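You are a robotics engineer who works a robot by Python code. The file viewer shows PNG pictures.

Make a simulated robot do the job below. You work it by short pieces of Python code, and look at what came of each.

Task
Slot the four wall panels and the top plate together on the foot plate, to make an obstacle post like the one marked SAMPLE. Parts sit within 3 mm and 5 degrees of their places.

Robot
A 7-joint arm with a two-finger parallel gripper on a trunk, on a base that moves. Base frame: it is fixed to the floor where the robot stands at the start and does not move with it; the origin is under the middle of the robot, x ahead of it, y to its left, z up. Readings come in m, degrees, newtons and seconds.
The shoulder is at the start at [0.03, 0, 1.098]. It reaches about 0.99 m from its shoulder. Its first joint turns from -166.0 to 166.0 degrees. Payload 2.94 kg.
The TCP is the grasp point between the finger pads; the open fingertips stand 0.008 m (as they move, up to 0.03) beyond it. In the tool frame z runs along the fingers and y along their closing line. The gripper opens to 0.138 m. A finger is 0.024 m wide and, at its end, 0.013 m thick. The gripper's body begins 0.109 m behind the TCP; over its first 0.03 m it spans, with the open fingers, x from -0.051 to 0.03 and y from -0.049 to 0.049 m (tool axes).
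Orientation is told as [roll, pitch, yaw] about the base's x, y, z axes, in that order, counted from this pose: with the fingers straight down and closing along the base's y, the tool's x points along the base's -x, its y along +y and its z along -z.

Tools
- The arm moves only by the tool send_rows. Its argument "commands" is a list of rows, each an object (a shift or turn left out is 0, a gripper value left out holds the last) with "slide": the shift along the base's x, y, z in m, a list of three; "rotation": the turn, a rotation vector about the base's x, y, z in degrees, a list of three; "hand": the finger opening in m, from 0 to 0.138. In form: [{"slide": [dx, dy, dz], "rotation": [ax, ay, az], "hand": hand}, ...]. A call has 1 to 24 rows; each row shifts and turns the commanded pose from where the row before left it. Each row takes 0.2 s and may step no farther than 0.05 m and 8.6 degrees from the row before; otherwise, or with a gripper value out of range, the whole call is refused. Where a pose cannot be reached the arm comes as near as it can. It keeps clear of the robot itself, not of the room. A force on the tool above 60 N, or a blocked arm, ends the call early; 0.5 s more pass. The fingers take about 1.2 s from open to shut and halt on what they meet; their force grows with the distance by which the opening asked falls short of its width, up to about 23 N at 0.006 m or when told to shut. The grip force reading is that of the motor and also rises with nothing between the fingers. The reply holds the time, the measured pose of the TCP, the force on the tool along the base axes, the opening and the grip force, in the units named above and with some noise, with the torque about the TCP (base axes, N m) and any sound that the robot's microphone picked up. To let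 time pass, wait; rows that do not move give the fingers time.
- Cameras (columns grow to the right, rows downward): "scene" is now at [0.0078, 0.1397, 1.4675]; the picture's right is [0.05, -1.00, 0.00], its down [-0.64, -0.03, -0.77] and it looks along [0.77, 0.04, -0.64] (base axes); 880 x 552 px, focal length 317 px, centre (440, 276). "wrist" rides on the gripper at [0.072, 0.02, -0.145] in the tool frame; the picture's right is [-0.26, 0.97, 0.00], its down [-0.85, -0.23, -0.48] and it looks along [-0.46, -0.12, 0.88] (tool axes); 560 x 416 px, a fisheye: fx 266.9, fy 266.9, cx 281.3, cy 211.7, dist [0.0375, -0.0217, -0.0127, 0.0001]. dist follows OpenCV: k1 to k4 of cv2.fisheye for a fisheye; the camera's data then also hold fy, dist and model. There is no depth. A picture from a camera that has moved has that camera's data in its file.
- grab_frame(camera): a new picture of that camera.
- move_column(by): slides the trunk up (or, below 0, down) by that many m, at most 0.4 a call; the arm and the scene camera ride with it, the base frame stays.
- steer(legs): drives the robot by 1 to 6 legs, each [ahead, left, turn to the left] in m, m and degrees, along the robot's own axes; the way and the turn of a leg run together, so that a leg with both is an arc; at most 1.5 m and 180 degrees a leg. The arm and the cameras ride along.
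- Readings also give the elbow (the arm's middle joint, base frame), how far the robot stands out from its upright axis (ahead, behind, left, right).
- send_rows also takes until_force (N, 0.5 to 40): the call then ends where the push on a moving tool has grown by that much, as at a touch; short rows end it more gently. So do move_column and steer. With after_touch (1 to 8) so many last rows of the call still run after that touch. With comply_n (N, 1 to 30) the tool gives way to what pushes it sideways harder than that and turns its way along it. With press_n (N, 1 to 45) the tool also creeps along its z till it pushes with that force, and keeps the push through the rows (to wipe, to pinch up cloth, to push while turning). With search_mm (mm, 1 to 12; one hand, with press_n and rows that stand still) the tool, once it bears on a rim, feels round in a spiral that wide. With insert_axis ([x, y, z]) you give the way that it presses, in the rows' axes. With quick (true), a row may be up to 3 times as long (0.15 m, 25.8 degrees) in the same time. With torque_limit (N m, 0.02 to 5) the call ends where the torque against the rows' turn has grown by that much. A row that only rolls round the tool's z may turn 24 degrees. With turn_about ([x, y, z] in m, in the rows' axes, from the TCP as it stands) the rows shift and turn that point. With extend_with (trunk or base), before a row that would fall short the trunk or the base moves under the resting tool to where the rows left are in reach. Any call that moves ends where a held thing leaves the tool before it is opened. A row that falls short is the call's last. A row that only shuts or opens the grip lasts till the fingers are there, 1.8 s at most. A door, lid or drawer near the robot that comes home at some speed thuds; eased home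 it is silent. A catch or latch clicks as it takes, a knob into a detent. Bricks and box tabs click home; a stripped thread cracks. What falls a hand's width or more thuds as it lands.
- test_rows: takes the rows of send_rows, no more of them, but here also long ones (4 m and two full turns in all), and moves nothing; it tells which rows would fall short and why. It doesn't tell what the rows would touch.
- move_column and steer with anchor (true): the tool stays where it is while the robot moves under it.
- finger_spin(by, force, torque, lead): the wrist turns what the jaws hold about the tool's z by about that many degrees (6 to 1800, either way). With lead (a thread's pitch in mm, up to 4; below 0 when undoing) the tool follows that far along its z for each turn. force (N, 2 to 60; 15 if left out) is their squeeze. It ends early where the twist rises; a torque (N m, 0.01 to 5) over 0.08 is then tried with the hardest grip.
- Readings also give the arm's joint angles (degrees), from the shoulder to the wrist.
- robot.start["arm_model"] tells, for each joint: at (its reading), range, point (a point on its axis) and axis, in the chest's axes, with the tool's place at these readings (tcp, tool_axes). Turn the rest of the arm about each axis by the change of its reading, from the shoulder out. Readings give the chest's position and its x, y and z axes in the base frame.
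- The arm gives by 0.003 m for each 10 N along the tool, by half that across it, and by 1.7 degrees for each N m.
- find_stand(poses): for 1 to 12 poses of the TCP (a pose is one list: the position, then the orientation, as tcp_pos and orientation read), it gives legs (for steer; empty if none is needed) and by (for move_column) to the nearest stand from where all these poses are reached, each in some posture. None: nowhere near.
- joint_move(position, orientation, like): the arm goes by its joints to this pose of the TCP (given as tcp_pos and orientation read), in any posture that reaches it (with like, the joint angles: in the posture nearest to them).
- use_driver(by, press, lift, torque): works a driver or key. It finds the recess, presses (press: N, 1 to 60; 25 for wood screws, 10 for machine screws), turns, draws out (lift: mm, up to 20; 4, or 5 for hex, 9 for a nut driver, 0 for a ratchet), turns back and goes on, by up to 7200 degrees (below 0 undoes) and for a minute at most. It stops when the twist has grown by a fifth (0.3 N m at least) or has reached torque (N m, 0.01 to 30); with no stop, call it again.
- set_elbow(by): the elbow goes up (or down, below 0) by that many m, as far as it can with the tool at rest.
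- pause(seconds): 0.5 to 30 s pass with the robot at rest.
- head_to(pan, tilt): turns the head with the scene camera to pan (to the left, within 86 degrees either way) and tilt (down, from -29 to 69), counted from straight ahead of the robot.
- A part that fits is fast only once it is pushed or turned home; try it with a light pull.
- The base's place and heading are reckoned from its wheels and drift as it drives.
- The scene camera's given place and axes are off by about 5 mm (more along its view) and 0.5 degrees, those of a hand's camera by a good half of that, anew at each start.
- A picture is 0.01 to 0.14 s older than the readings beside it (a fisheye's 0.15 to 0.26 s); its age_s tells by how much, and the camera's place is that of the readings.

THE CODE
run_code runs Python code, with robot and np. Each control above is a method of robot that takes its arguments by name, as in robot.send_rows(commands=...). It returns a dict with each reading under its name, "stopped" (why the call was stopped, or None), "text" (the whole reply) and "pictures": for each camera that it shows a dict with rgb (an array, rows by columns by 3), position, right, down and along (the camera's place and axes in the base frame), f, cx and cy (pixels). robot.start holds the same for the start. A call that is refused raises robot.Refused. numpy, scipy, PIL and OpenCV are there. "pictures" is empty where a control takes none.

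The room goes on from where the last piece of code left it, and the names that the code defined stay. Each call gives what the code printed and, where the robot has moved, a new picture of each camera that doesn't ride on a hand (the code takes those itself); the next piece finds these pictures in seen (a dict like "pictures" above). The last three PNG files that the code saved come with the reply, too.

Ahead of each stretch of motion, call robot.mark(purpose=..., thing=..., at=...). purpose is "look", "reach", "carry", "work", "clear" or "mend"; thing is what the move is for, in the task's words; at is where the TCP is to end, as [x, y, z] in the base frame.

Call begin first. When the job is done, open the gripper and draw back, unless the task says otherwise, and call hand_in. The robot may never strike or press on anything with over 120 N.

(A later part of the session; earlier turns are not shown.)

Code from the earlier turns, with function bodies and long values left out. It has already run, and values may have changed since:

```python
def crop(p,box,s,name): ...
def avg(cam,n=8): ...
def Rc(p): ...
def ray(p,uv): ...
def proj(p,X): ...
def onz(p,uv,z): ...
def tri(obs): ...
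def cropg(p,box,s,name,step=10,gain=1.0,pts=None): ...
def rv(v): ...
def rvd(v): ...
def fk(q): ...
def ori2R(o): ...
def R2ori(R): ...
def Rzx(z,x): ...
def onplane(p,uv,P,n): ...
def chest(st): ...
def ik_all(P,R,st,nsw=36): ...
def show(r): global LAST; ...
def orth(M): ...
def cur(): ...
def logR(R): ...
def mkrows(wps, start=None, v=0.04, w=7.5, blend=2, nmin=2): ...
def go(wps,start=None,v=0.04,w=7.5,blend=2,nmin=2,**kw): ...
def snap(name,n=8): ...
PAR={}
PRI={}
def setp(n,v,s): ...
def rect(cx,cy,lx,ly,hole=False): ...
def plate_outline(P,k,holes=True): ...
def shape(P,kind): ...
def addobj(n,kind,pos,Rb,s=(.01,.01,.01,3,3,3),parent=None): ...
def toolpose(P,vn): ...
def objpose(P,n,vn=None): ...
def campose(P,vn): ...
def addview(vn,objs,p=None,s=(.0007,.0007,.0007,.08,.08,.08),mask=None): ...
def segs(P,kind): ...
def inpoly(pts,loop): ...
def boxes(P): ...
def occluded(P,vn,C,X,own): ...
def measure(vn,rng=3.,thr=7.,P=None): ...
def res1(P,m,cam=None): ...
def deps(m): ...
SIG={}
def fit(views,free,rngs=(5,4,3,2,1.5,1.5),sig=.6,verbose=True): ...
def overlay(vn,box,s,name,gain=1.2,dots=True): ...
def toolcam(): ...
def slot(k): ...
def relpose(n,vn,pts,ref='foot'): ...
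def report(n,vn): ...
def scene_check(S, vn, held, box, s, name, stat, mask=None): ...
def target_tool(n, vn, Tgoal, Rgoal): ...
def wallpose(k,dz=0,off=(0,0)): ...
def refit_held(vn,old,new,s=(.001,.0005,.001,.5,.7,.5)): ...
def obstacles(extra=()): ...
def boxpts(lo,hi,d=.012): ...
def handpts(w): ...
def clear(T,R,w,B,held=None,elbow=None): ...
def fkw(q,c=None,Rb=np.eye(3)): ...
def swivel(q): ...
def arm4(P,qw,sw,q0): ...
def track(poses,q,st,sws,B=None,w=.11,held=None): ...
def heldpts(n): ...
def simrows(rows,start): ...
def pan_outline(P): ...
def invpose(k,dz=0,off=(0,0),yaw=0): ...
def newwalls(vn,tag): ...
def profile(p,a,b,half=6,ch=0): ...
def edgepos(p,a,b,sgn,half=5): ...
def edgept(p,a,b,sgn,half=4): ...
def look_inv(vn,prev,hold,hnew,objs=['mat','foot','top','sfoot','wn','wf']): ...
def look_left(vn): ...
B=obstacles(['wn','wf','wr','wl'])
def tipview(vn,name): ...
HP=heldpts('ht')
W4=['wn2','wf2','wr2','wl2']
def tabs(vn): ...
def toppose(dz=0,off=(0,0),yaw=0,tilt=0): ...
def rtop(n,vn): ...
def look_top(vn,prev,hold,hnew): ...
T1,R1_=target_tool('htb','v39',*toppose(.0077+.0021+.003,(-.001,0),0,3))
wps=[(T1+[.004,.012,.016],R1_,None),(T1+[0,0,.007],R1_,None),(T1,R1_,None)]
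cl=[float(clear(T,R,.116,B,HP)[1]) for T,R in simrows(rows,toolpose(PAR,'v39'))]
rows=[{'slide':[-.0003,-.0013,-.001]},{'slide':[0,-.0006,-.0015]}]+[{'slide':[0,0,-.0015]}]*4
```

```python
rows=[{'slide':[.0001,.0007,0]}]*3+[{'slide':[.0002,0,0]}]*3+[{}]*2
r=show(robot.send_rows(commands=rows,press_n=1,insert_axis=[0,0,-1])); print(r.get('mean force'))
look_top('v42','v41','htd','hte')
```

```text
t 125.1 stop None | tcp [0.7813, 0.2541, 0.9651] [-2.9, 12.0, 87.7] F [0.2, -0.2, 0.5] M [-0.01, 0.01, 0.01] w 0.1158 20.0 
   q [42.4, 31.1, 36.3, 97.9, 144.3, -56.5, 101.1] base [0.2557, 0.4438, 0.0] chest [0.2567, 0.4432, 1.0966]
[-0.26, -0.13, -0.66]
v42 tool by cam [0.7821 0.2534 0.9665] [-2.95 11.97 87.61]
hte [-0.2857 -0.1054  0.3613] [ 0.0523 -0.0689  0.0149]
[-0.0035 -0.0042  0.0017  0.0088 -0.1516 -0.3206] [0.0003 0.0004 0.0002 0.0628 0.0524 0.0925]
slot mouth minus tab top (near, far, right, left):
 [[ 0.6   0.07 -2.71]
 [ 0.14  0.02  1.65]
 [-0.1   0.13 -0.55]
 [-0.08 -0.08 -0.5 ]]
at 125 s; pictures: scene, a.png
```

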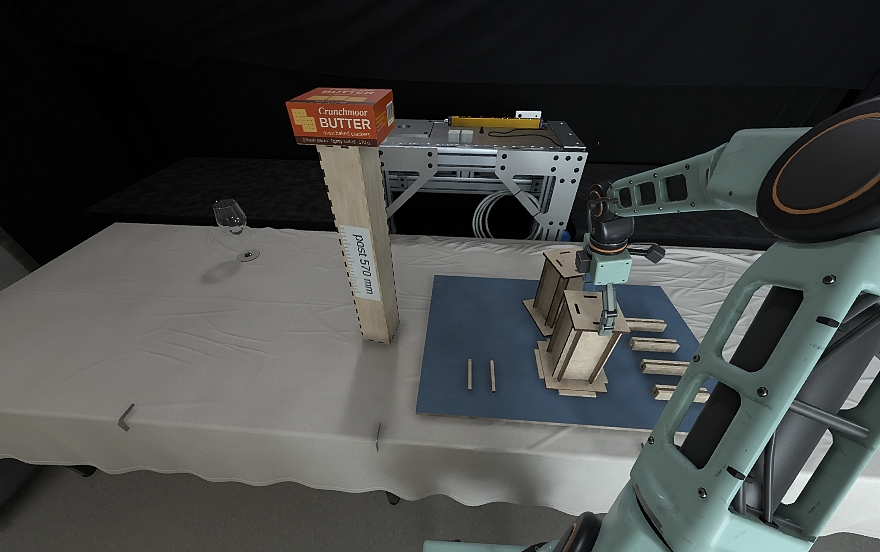

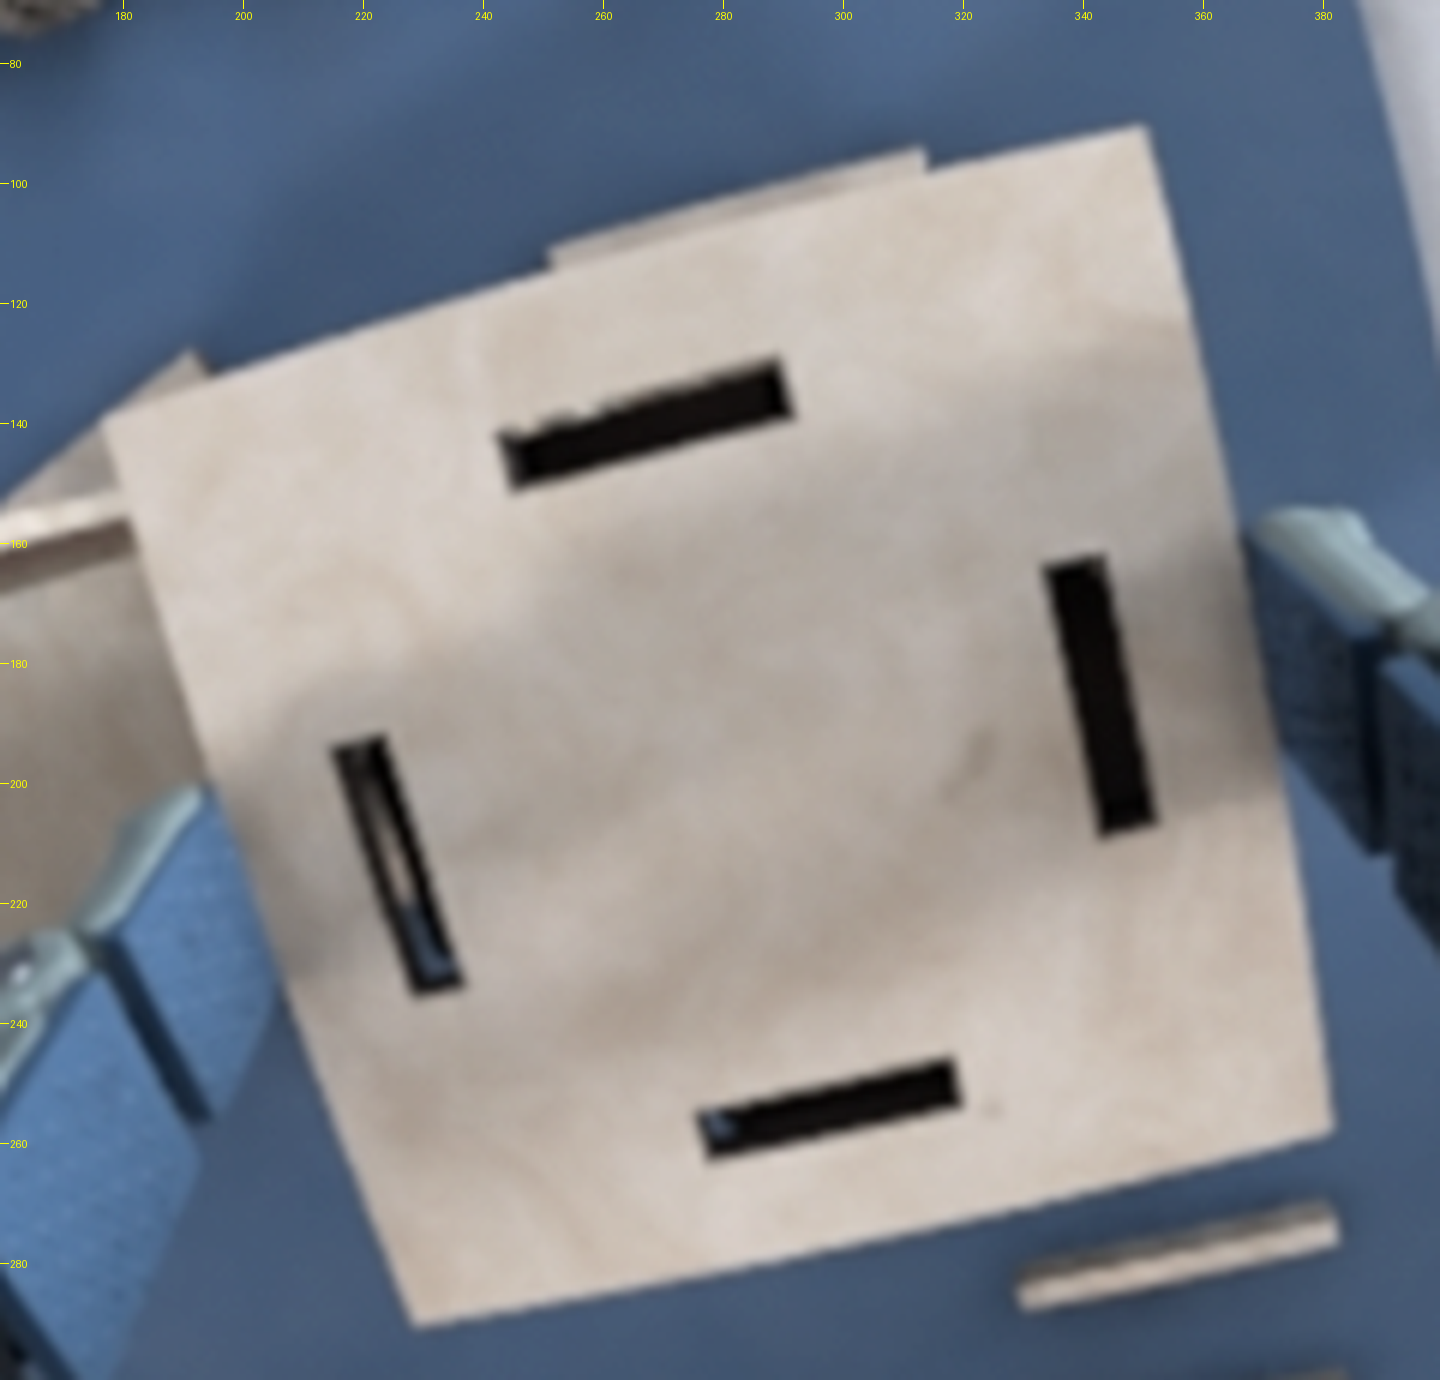

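```python
T,R=objpose(PAR,'hte','v42'); Tt,Rt=toolpose(PAR,'v42'); piv=T+R@[-.04,0,-.005]-Tt; Tf,Rf=objpose(PAR,'foot'); a=logR(Rf@R.T); a[2]=0; print(piv,a)
rows=[{'rotation':(a/6).tolist()}]*6+[{}]*4
r=show(robot.send_rows(commands=rows,turn_about=piv.tolist(),press_n=3,insert_axis=[0,0,-1])); print(r['text'])
look_top('v43','v42','hte','htf')
```

```text
[-0.0391  0.001  -0.0244] [0.0646 3.0909 0.    ]
t 127.3 stop None | tcp [0.782, 0.2551, 0.9593] [0.1, 12.3, 88.3] F [0.5, -0.2, 2.3] M [0.03, 0.09, -0.02] w 0.1158 20.0 
   q [40.6, 33.6, 35.5, 94.9, 143.8, -60.2, 100.8] base [0.2557, 0.4438, 0.0] chest [0.2565, 0.4433, 1.0966]
time: 127.3
tcp_pos: [0.782, 0.2551, 0.9593]
orientation: [0.1, 12.3, 88.3]
force: [0.5, -0.2, 2.3]
mean force: [0.45, -0.49, 2.52]
moment: [0.03, 0.09, -0.02]
gripper_width: 0.1158
grasp_force: 20.0
joint angles: [40.6, 33.6, 35.5, 94.9, 143.8, -60.2, 100.8]
elbow: [0.4674, 0.3146, 1.3816]
joints allow a turn about the tool's z of: [80.0, -290.0]
trunk travel left (down, up): [-0.317, 0.137]
robot x, y, heading: [0.2557, 0.4438, 0.0]
stands out: [0.608, 0.283, 0.283, 0.283]
chest position: [0.2565, 0.4433, 1.0966]
chest axes: [[1.0, -0.0026, 0.0002], [0.0026, 1.0, 0.0], [-0.0002, 0.0, 1.0]]
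head pan, tilt: [3.1, 39.7]
stops so far: 1
v43 tool by cam [0.7826 0.2539 0.9591] [ 0.14 12.27 88.31]
htf [-0.0034 -0.005   0.0557] [ 0.028  -0.1153 -0.0005]
[-0.003  -0.0048  0.0011  0.1763 -0.1274 -0.2867] [0.0002 0.0004 0.0002 0.0754 0.0499 0.1035]
slot mouth minus tab top (near, far, right, left):
 [[ 0.44  0.12 -7.96]
 [ 0.09  0.15 -7.75]
 [-0.16  0.22 -7.87]
 [-0.22  0.01 -7.82]]
at 127 s; pictures: scene, a.png
```

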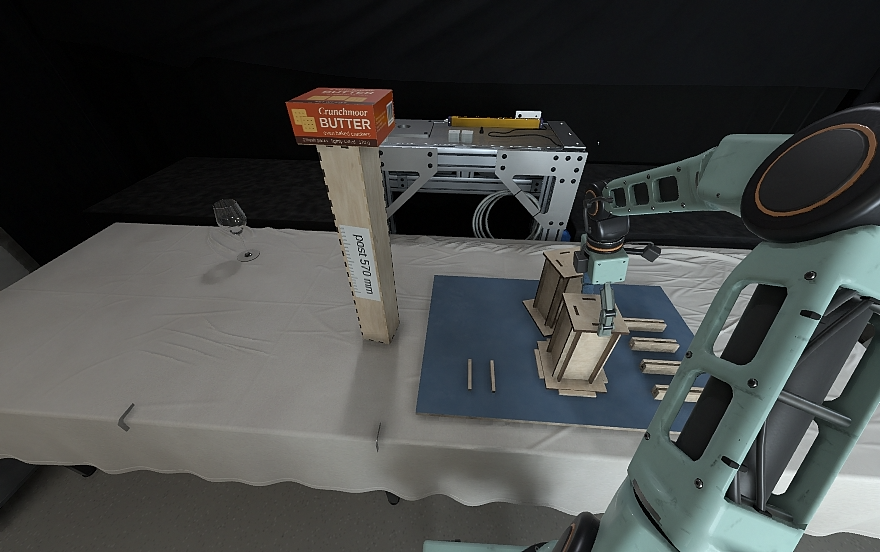

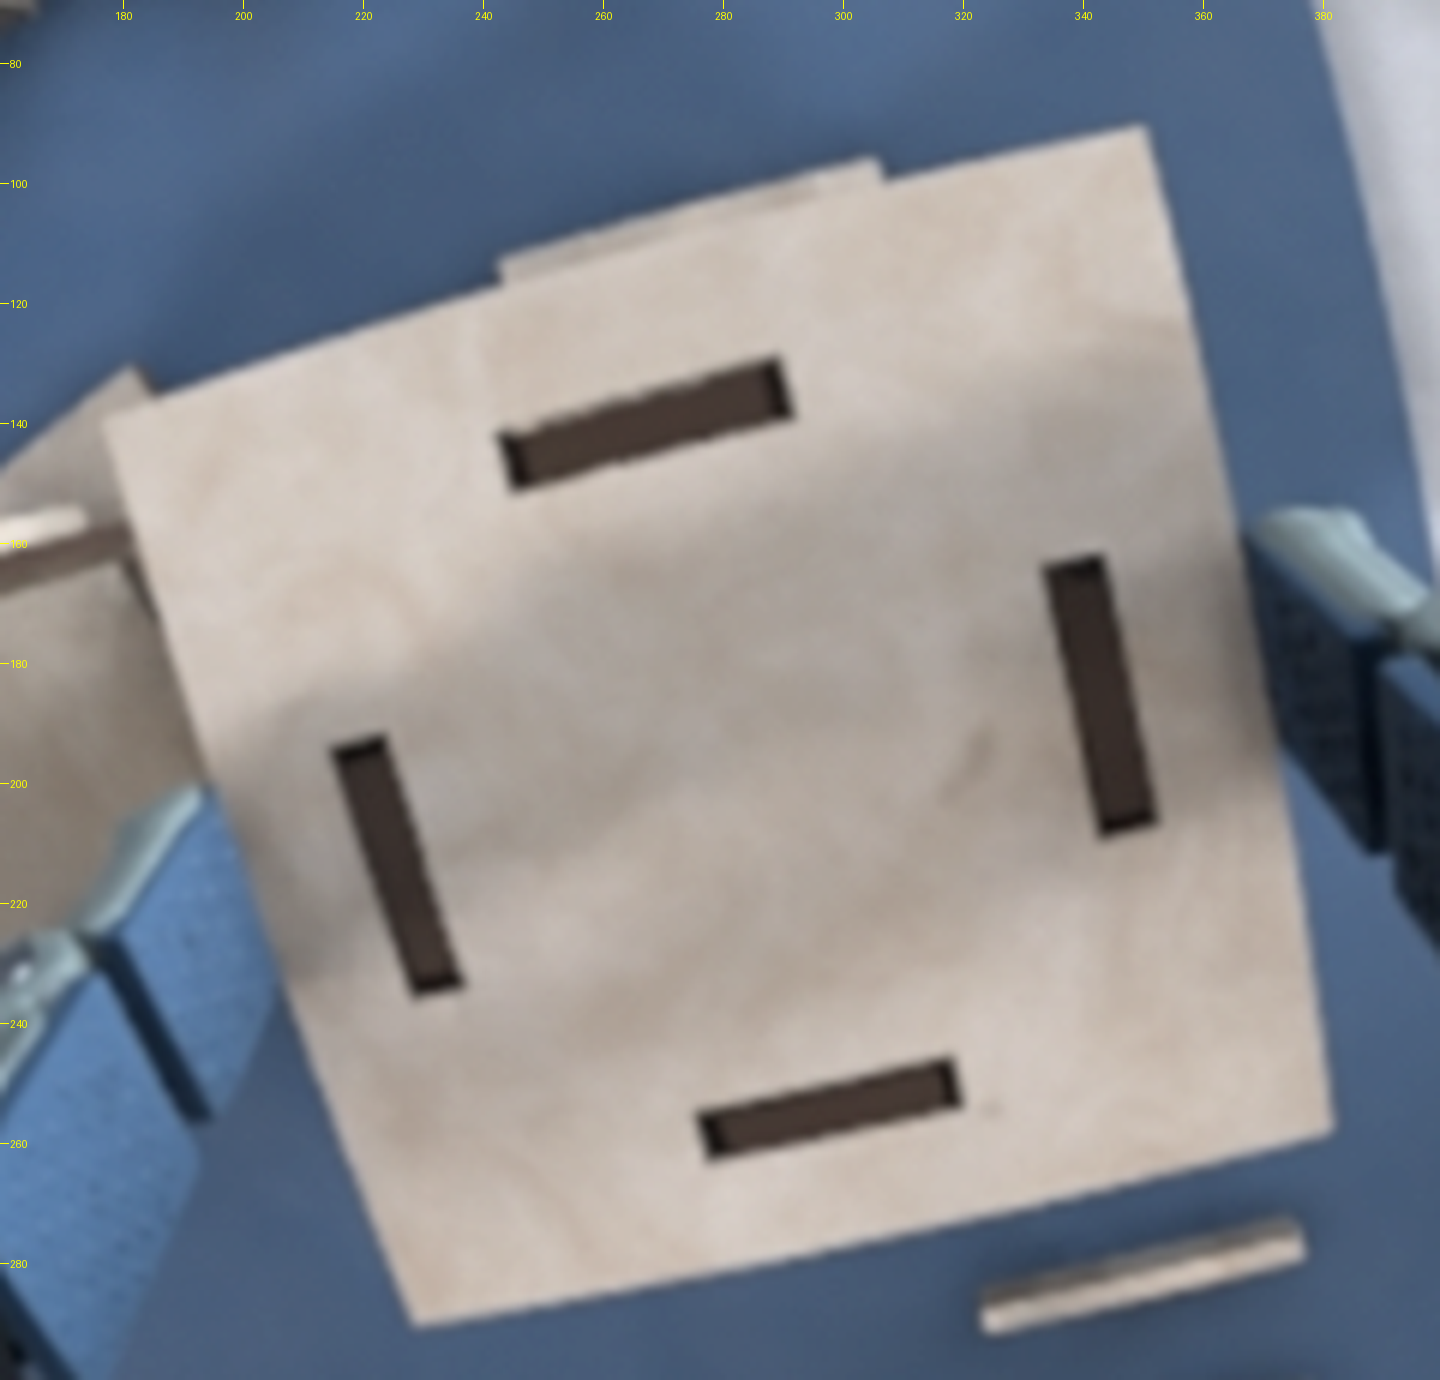

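```python
r=show(robot.send_rows(commands=[{}]*3,press_n=7,insert_axis=[0,0,-1])); print(r.get('mean force'))
robot.mark(purpose='clear',thing='top plate',at=[0.74,0.33,1.09])
r=show(robot.send_rows(commands=[{'slide':[0,0,.002]},{'hand':0.136}]))
c,Rn=cur()
r=go([(c+[0,0,.05],Rn,None),(np.array([.74,.33,1.09]),Rn,None)],v=.028)
p=snap('v44'); T,R=toppose(); addobj('tp','top',T,R,(.002,.002,.002,1,1,1))
addview('v44',['mat','foot','sfoot','stop','tp']+W4,s=[.003]*3+[.3]*3); PAR['d_v44'][:]=PAR['d_v43']; PRI['d_v44'][0][:]=PAR['d_v43']
fit(['v44'],['d_v44','tp'],rngs=(4,3,2,1.5),verbose=False)
print('top plate in foot frame',relpose('tp','v44',[(0,0,0)])*1000,PAR['tp'][3:],'sample',PAR['stop'][:3]*1000)
S44=avg('scene',10)
cropg(S44,(500,235,660,410),7,'a.png'); cropg(p,(60,20,460,300),4,'b.png',step=20,gain=1.2)
```

```text
t 128.1 stop None | tcp [0.782, 0.2551, 0.9593] [0.1, 12.2, 88.4] F [0.0, -1.4, 8.1] M [0.04, 0.1, 0.0] w 0.1158 20.3 
   q [40.6, 33.7, 35.5, 94.9, 143.8, -60.3, 100.7] base [0.2557, 0.4438, 0.0] chest [0.2561, 0.4434, 1.0967]
[0.48, -0.61, 5.69]
t 129.0 stop None | tcp [0.781, 0.2548, 0.958] [0.1, 12.1, 88.4] F [0.6, 0.0, 0.7] M [0.01, 0.02, 0.0] w 0.1367 0.1 
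   q [40.6, 33.8, 35.4, 95.1, 143.7, -60.0, 100.9] base [0.2557, 0.4438, 0.0] chest [0.2567, 0.4433, 1.0965]
t 131.0 stop None | tcp [0.74, 0.3309, 1.0887] [0.0, 12.2, 88.3] F [-0.2, 0.1, -0.6] M [-0.03, -0.03, 0.0] w 0.1367 0.1 
   q [40.8, 17.0, 41.6, 95.9, 155.4, -73.0, 98.7] base [0.2557, 0.4438, 0.0] chest [0.2566, 0.4433, 1.0966]
v44 tool by cam [0.7404 0.3293 1.0901] [ 0.05 12.36 88.35]
top plate in foot frame [[ -0.447    0.0381 207.7347]] [0.2426 0.0064 0.1207] sample [  0.0699   0.0499 208.7179]
at 131 s; pictures: scene, a.png, b.png
```

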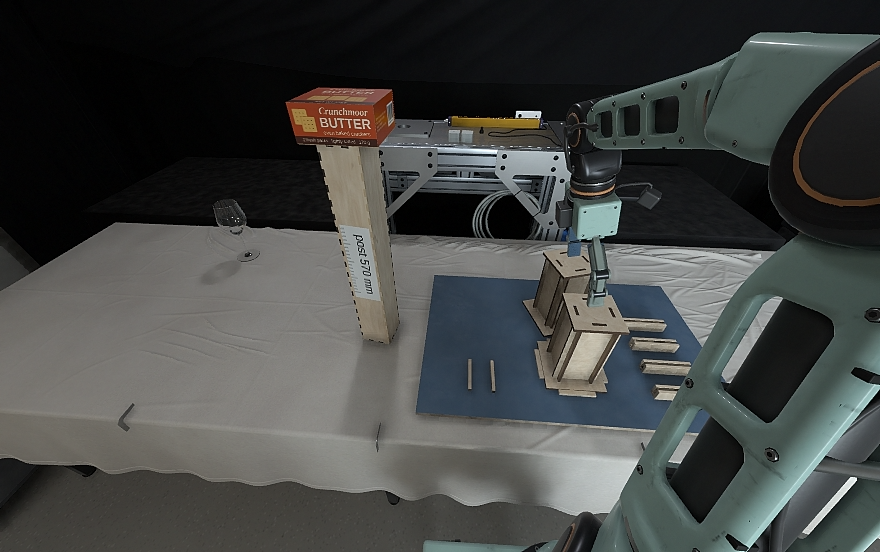

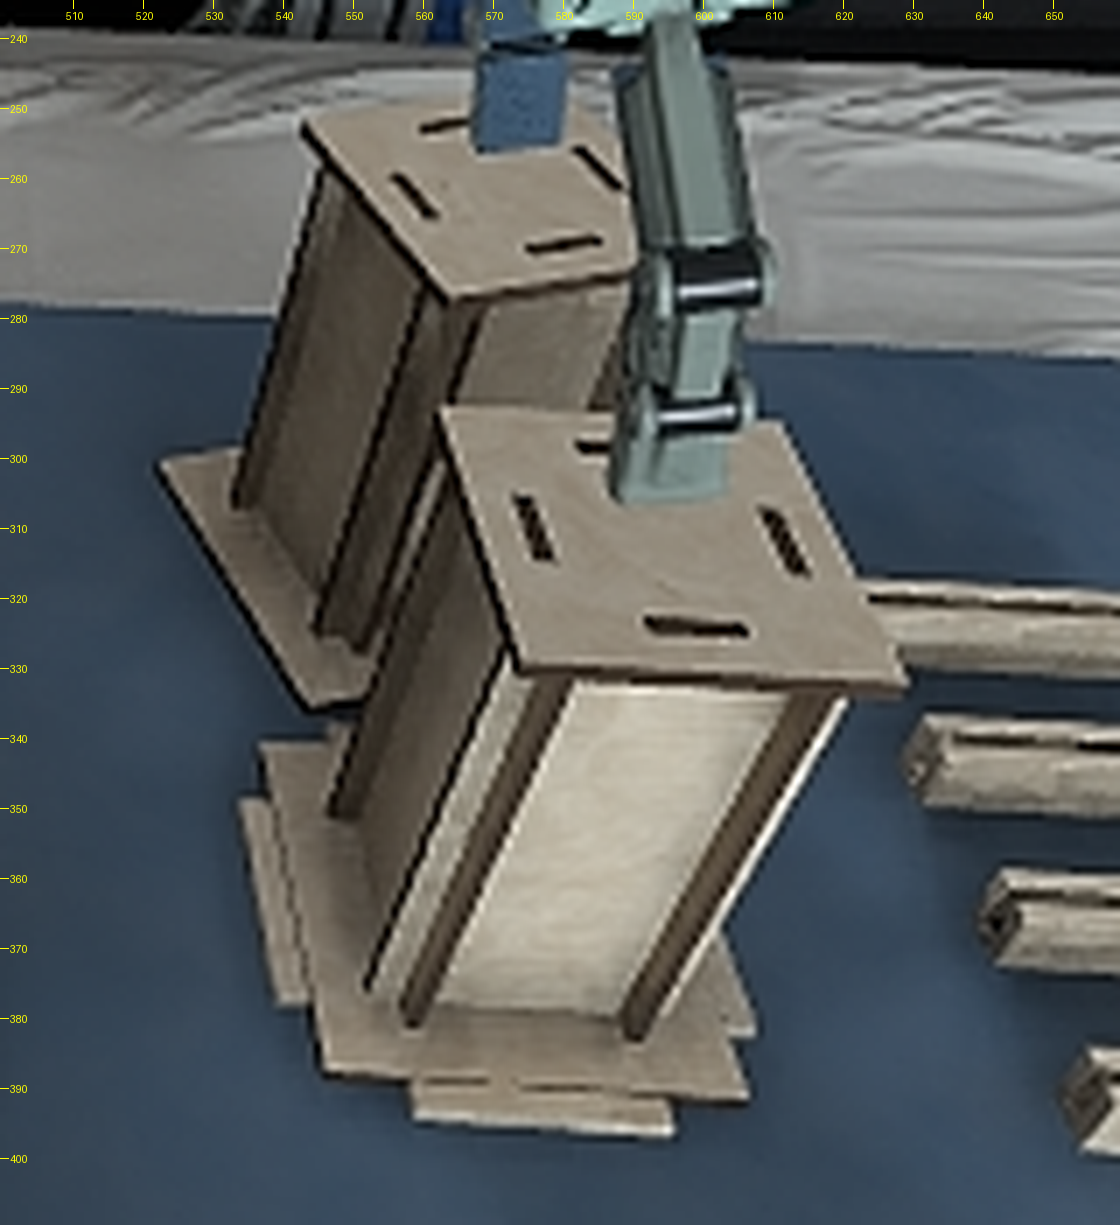

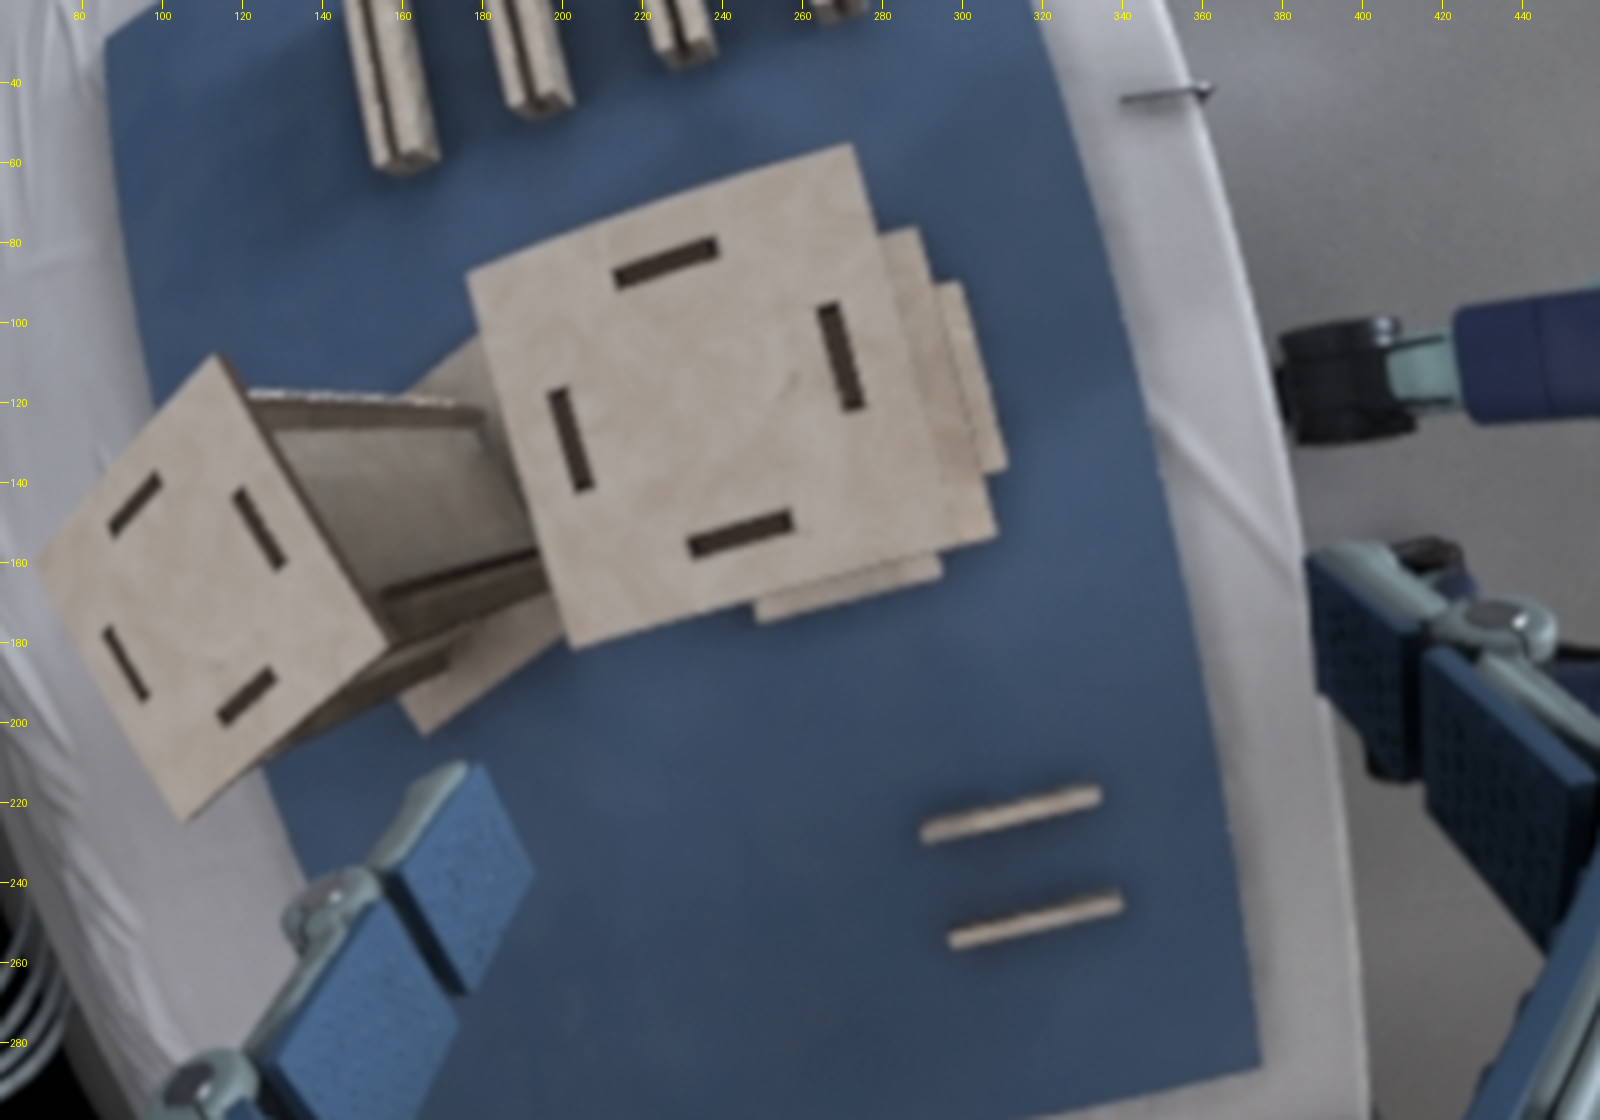

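Request:
hand_in()

```text
Handed in.
```

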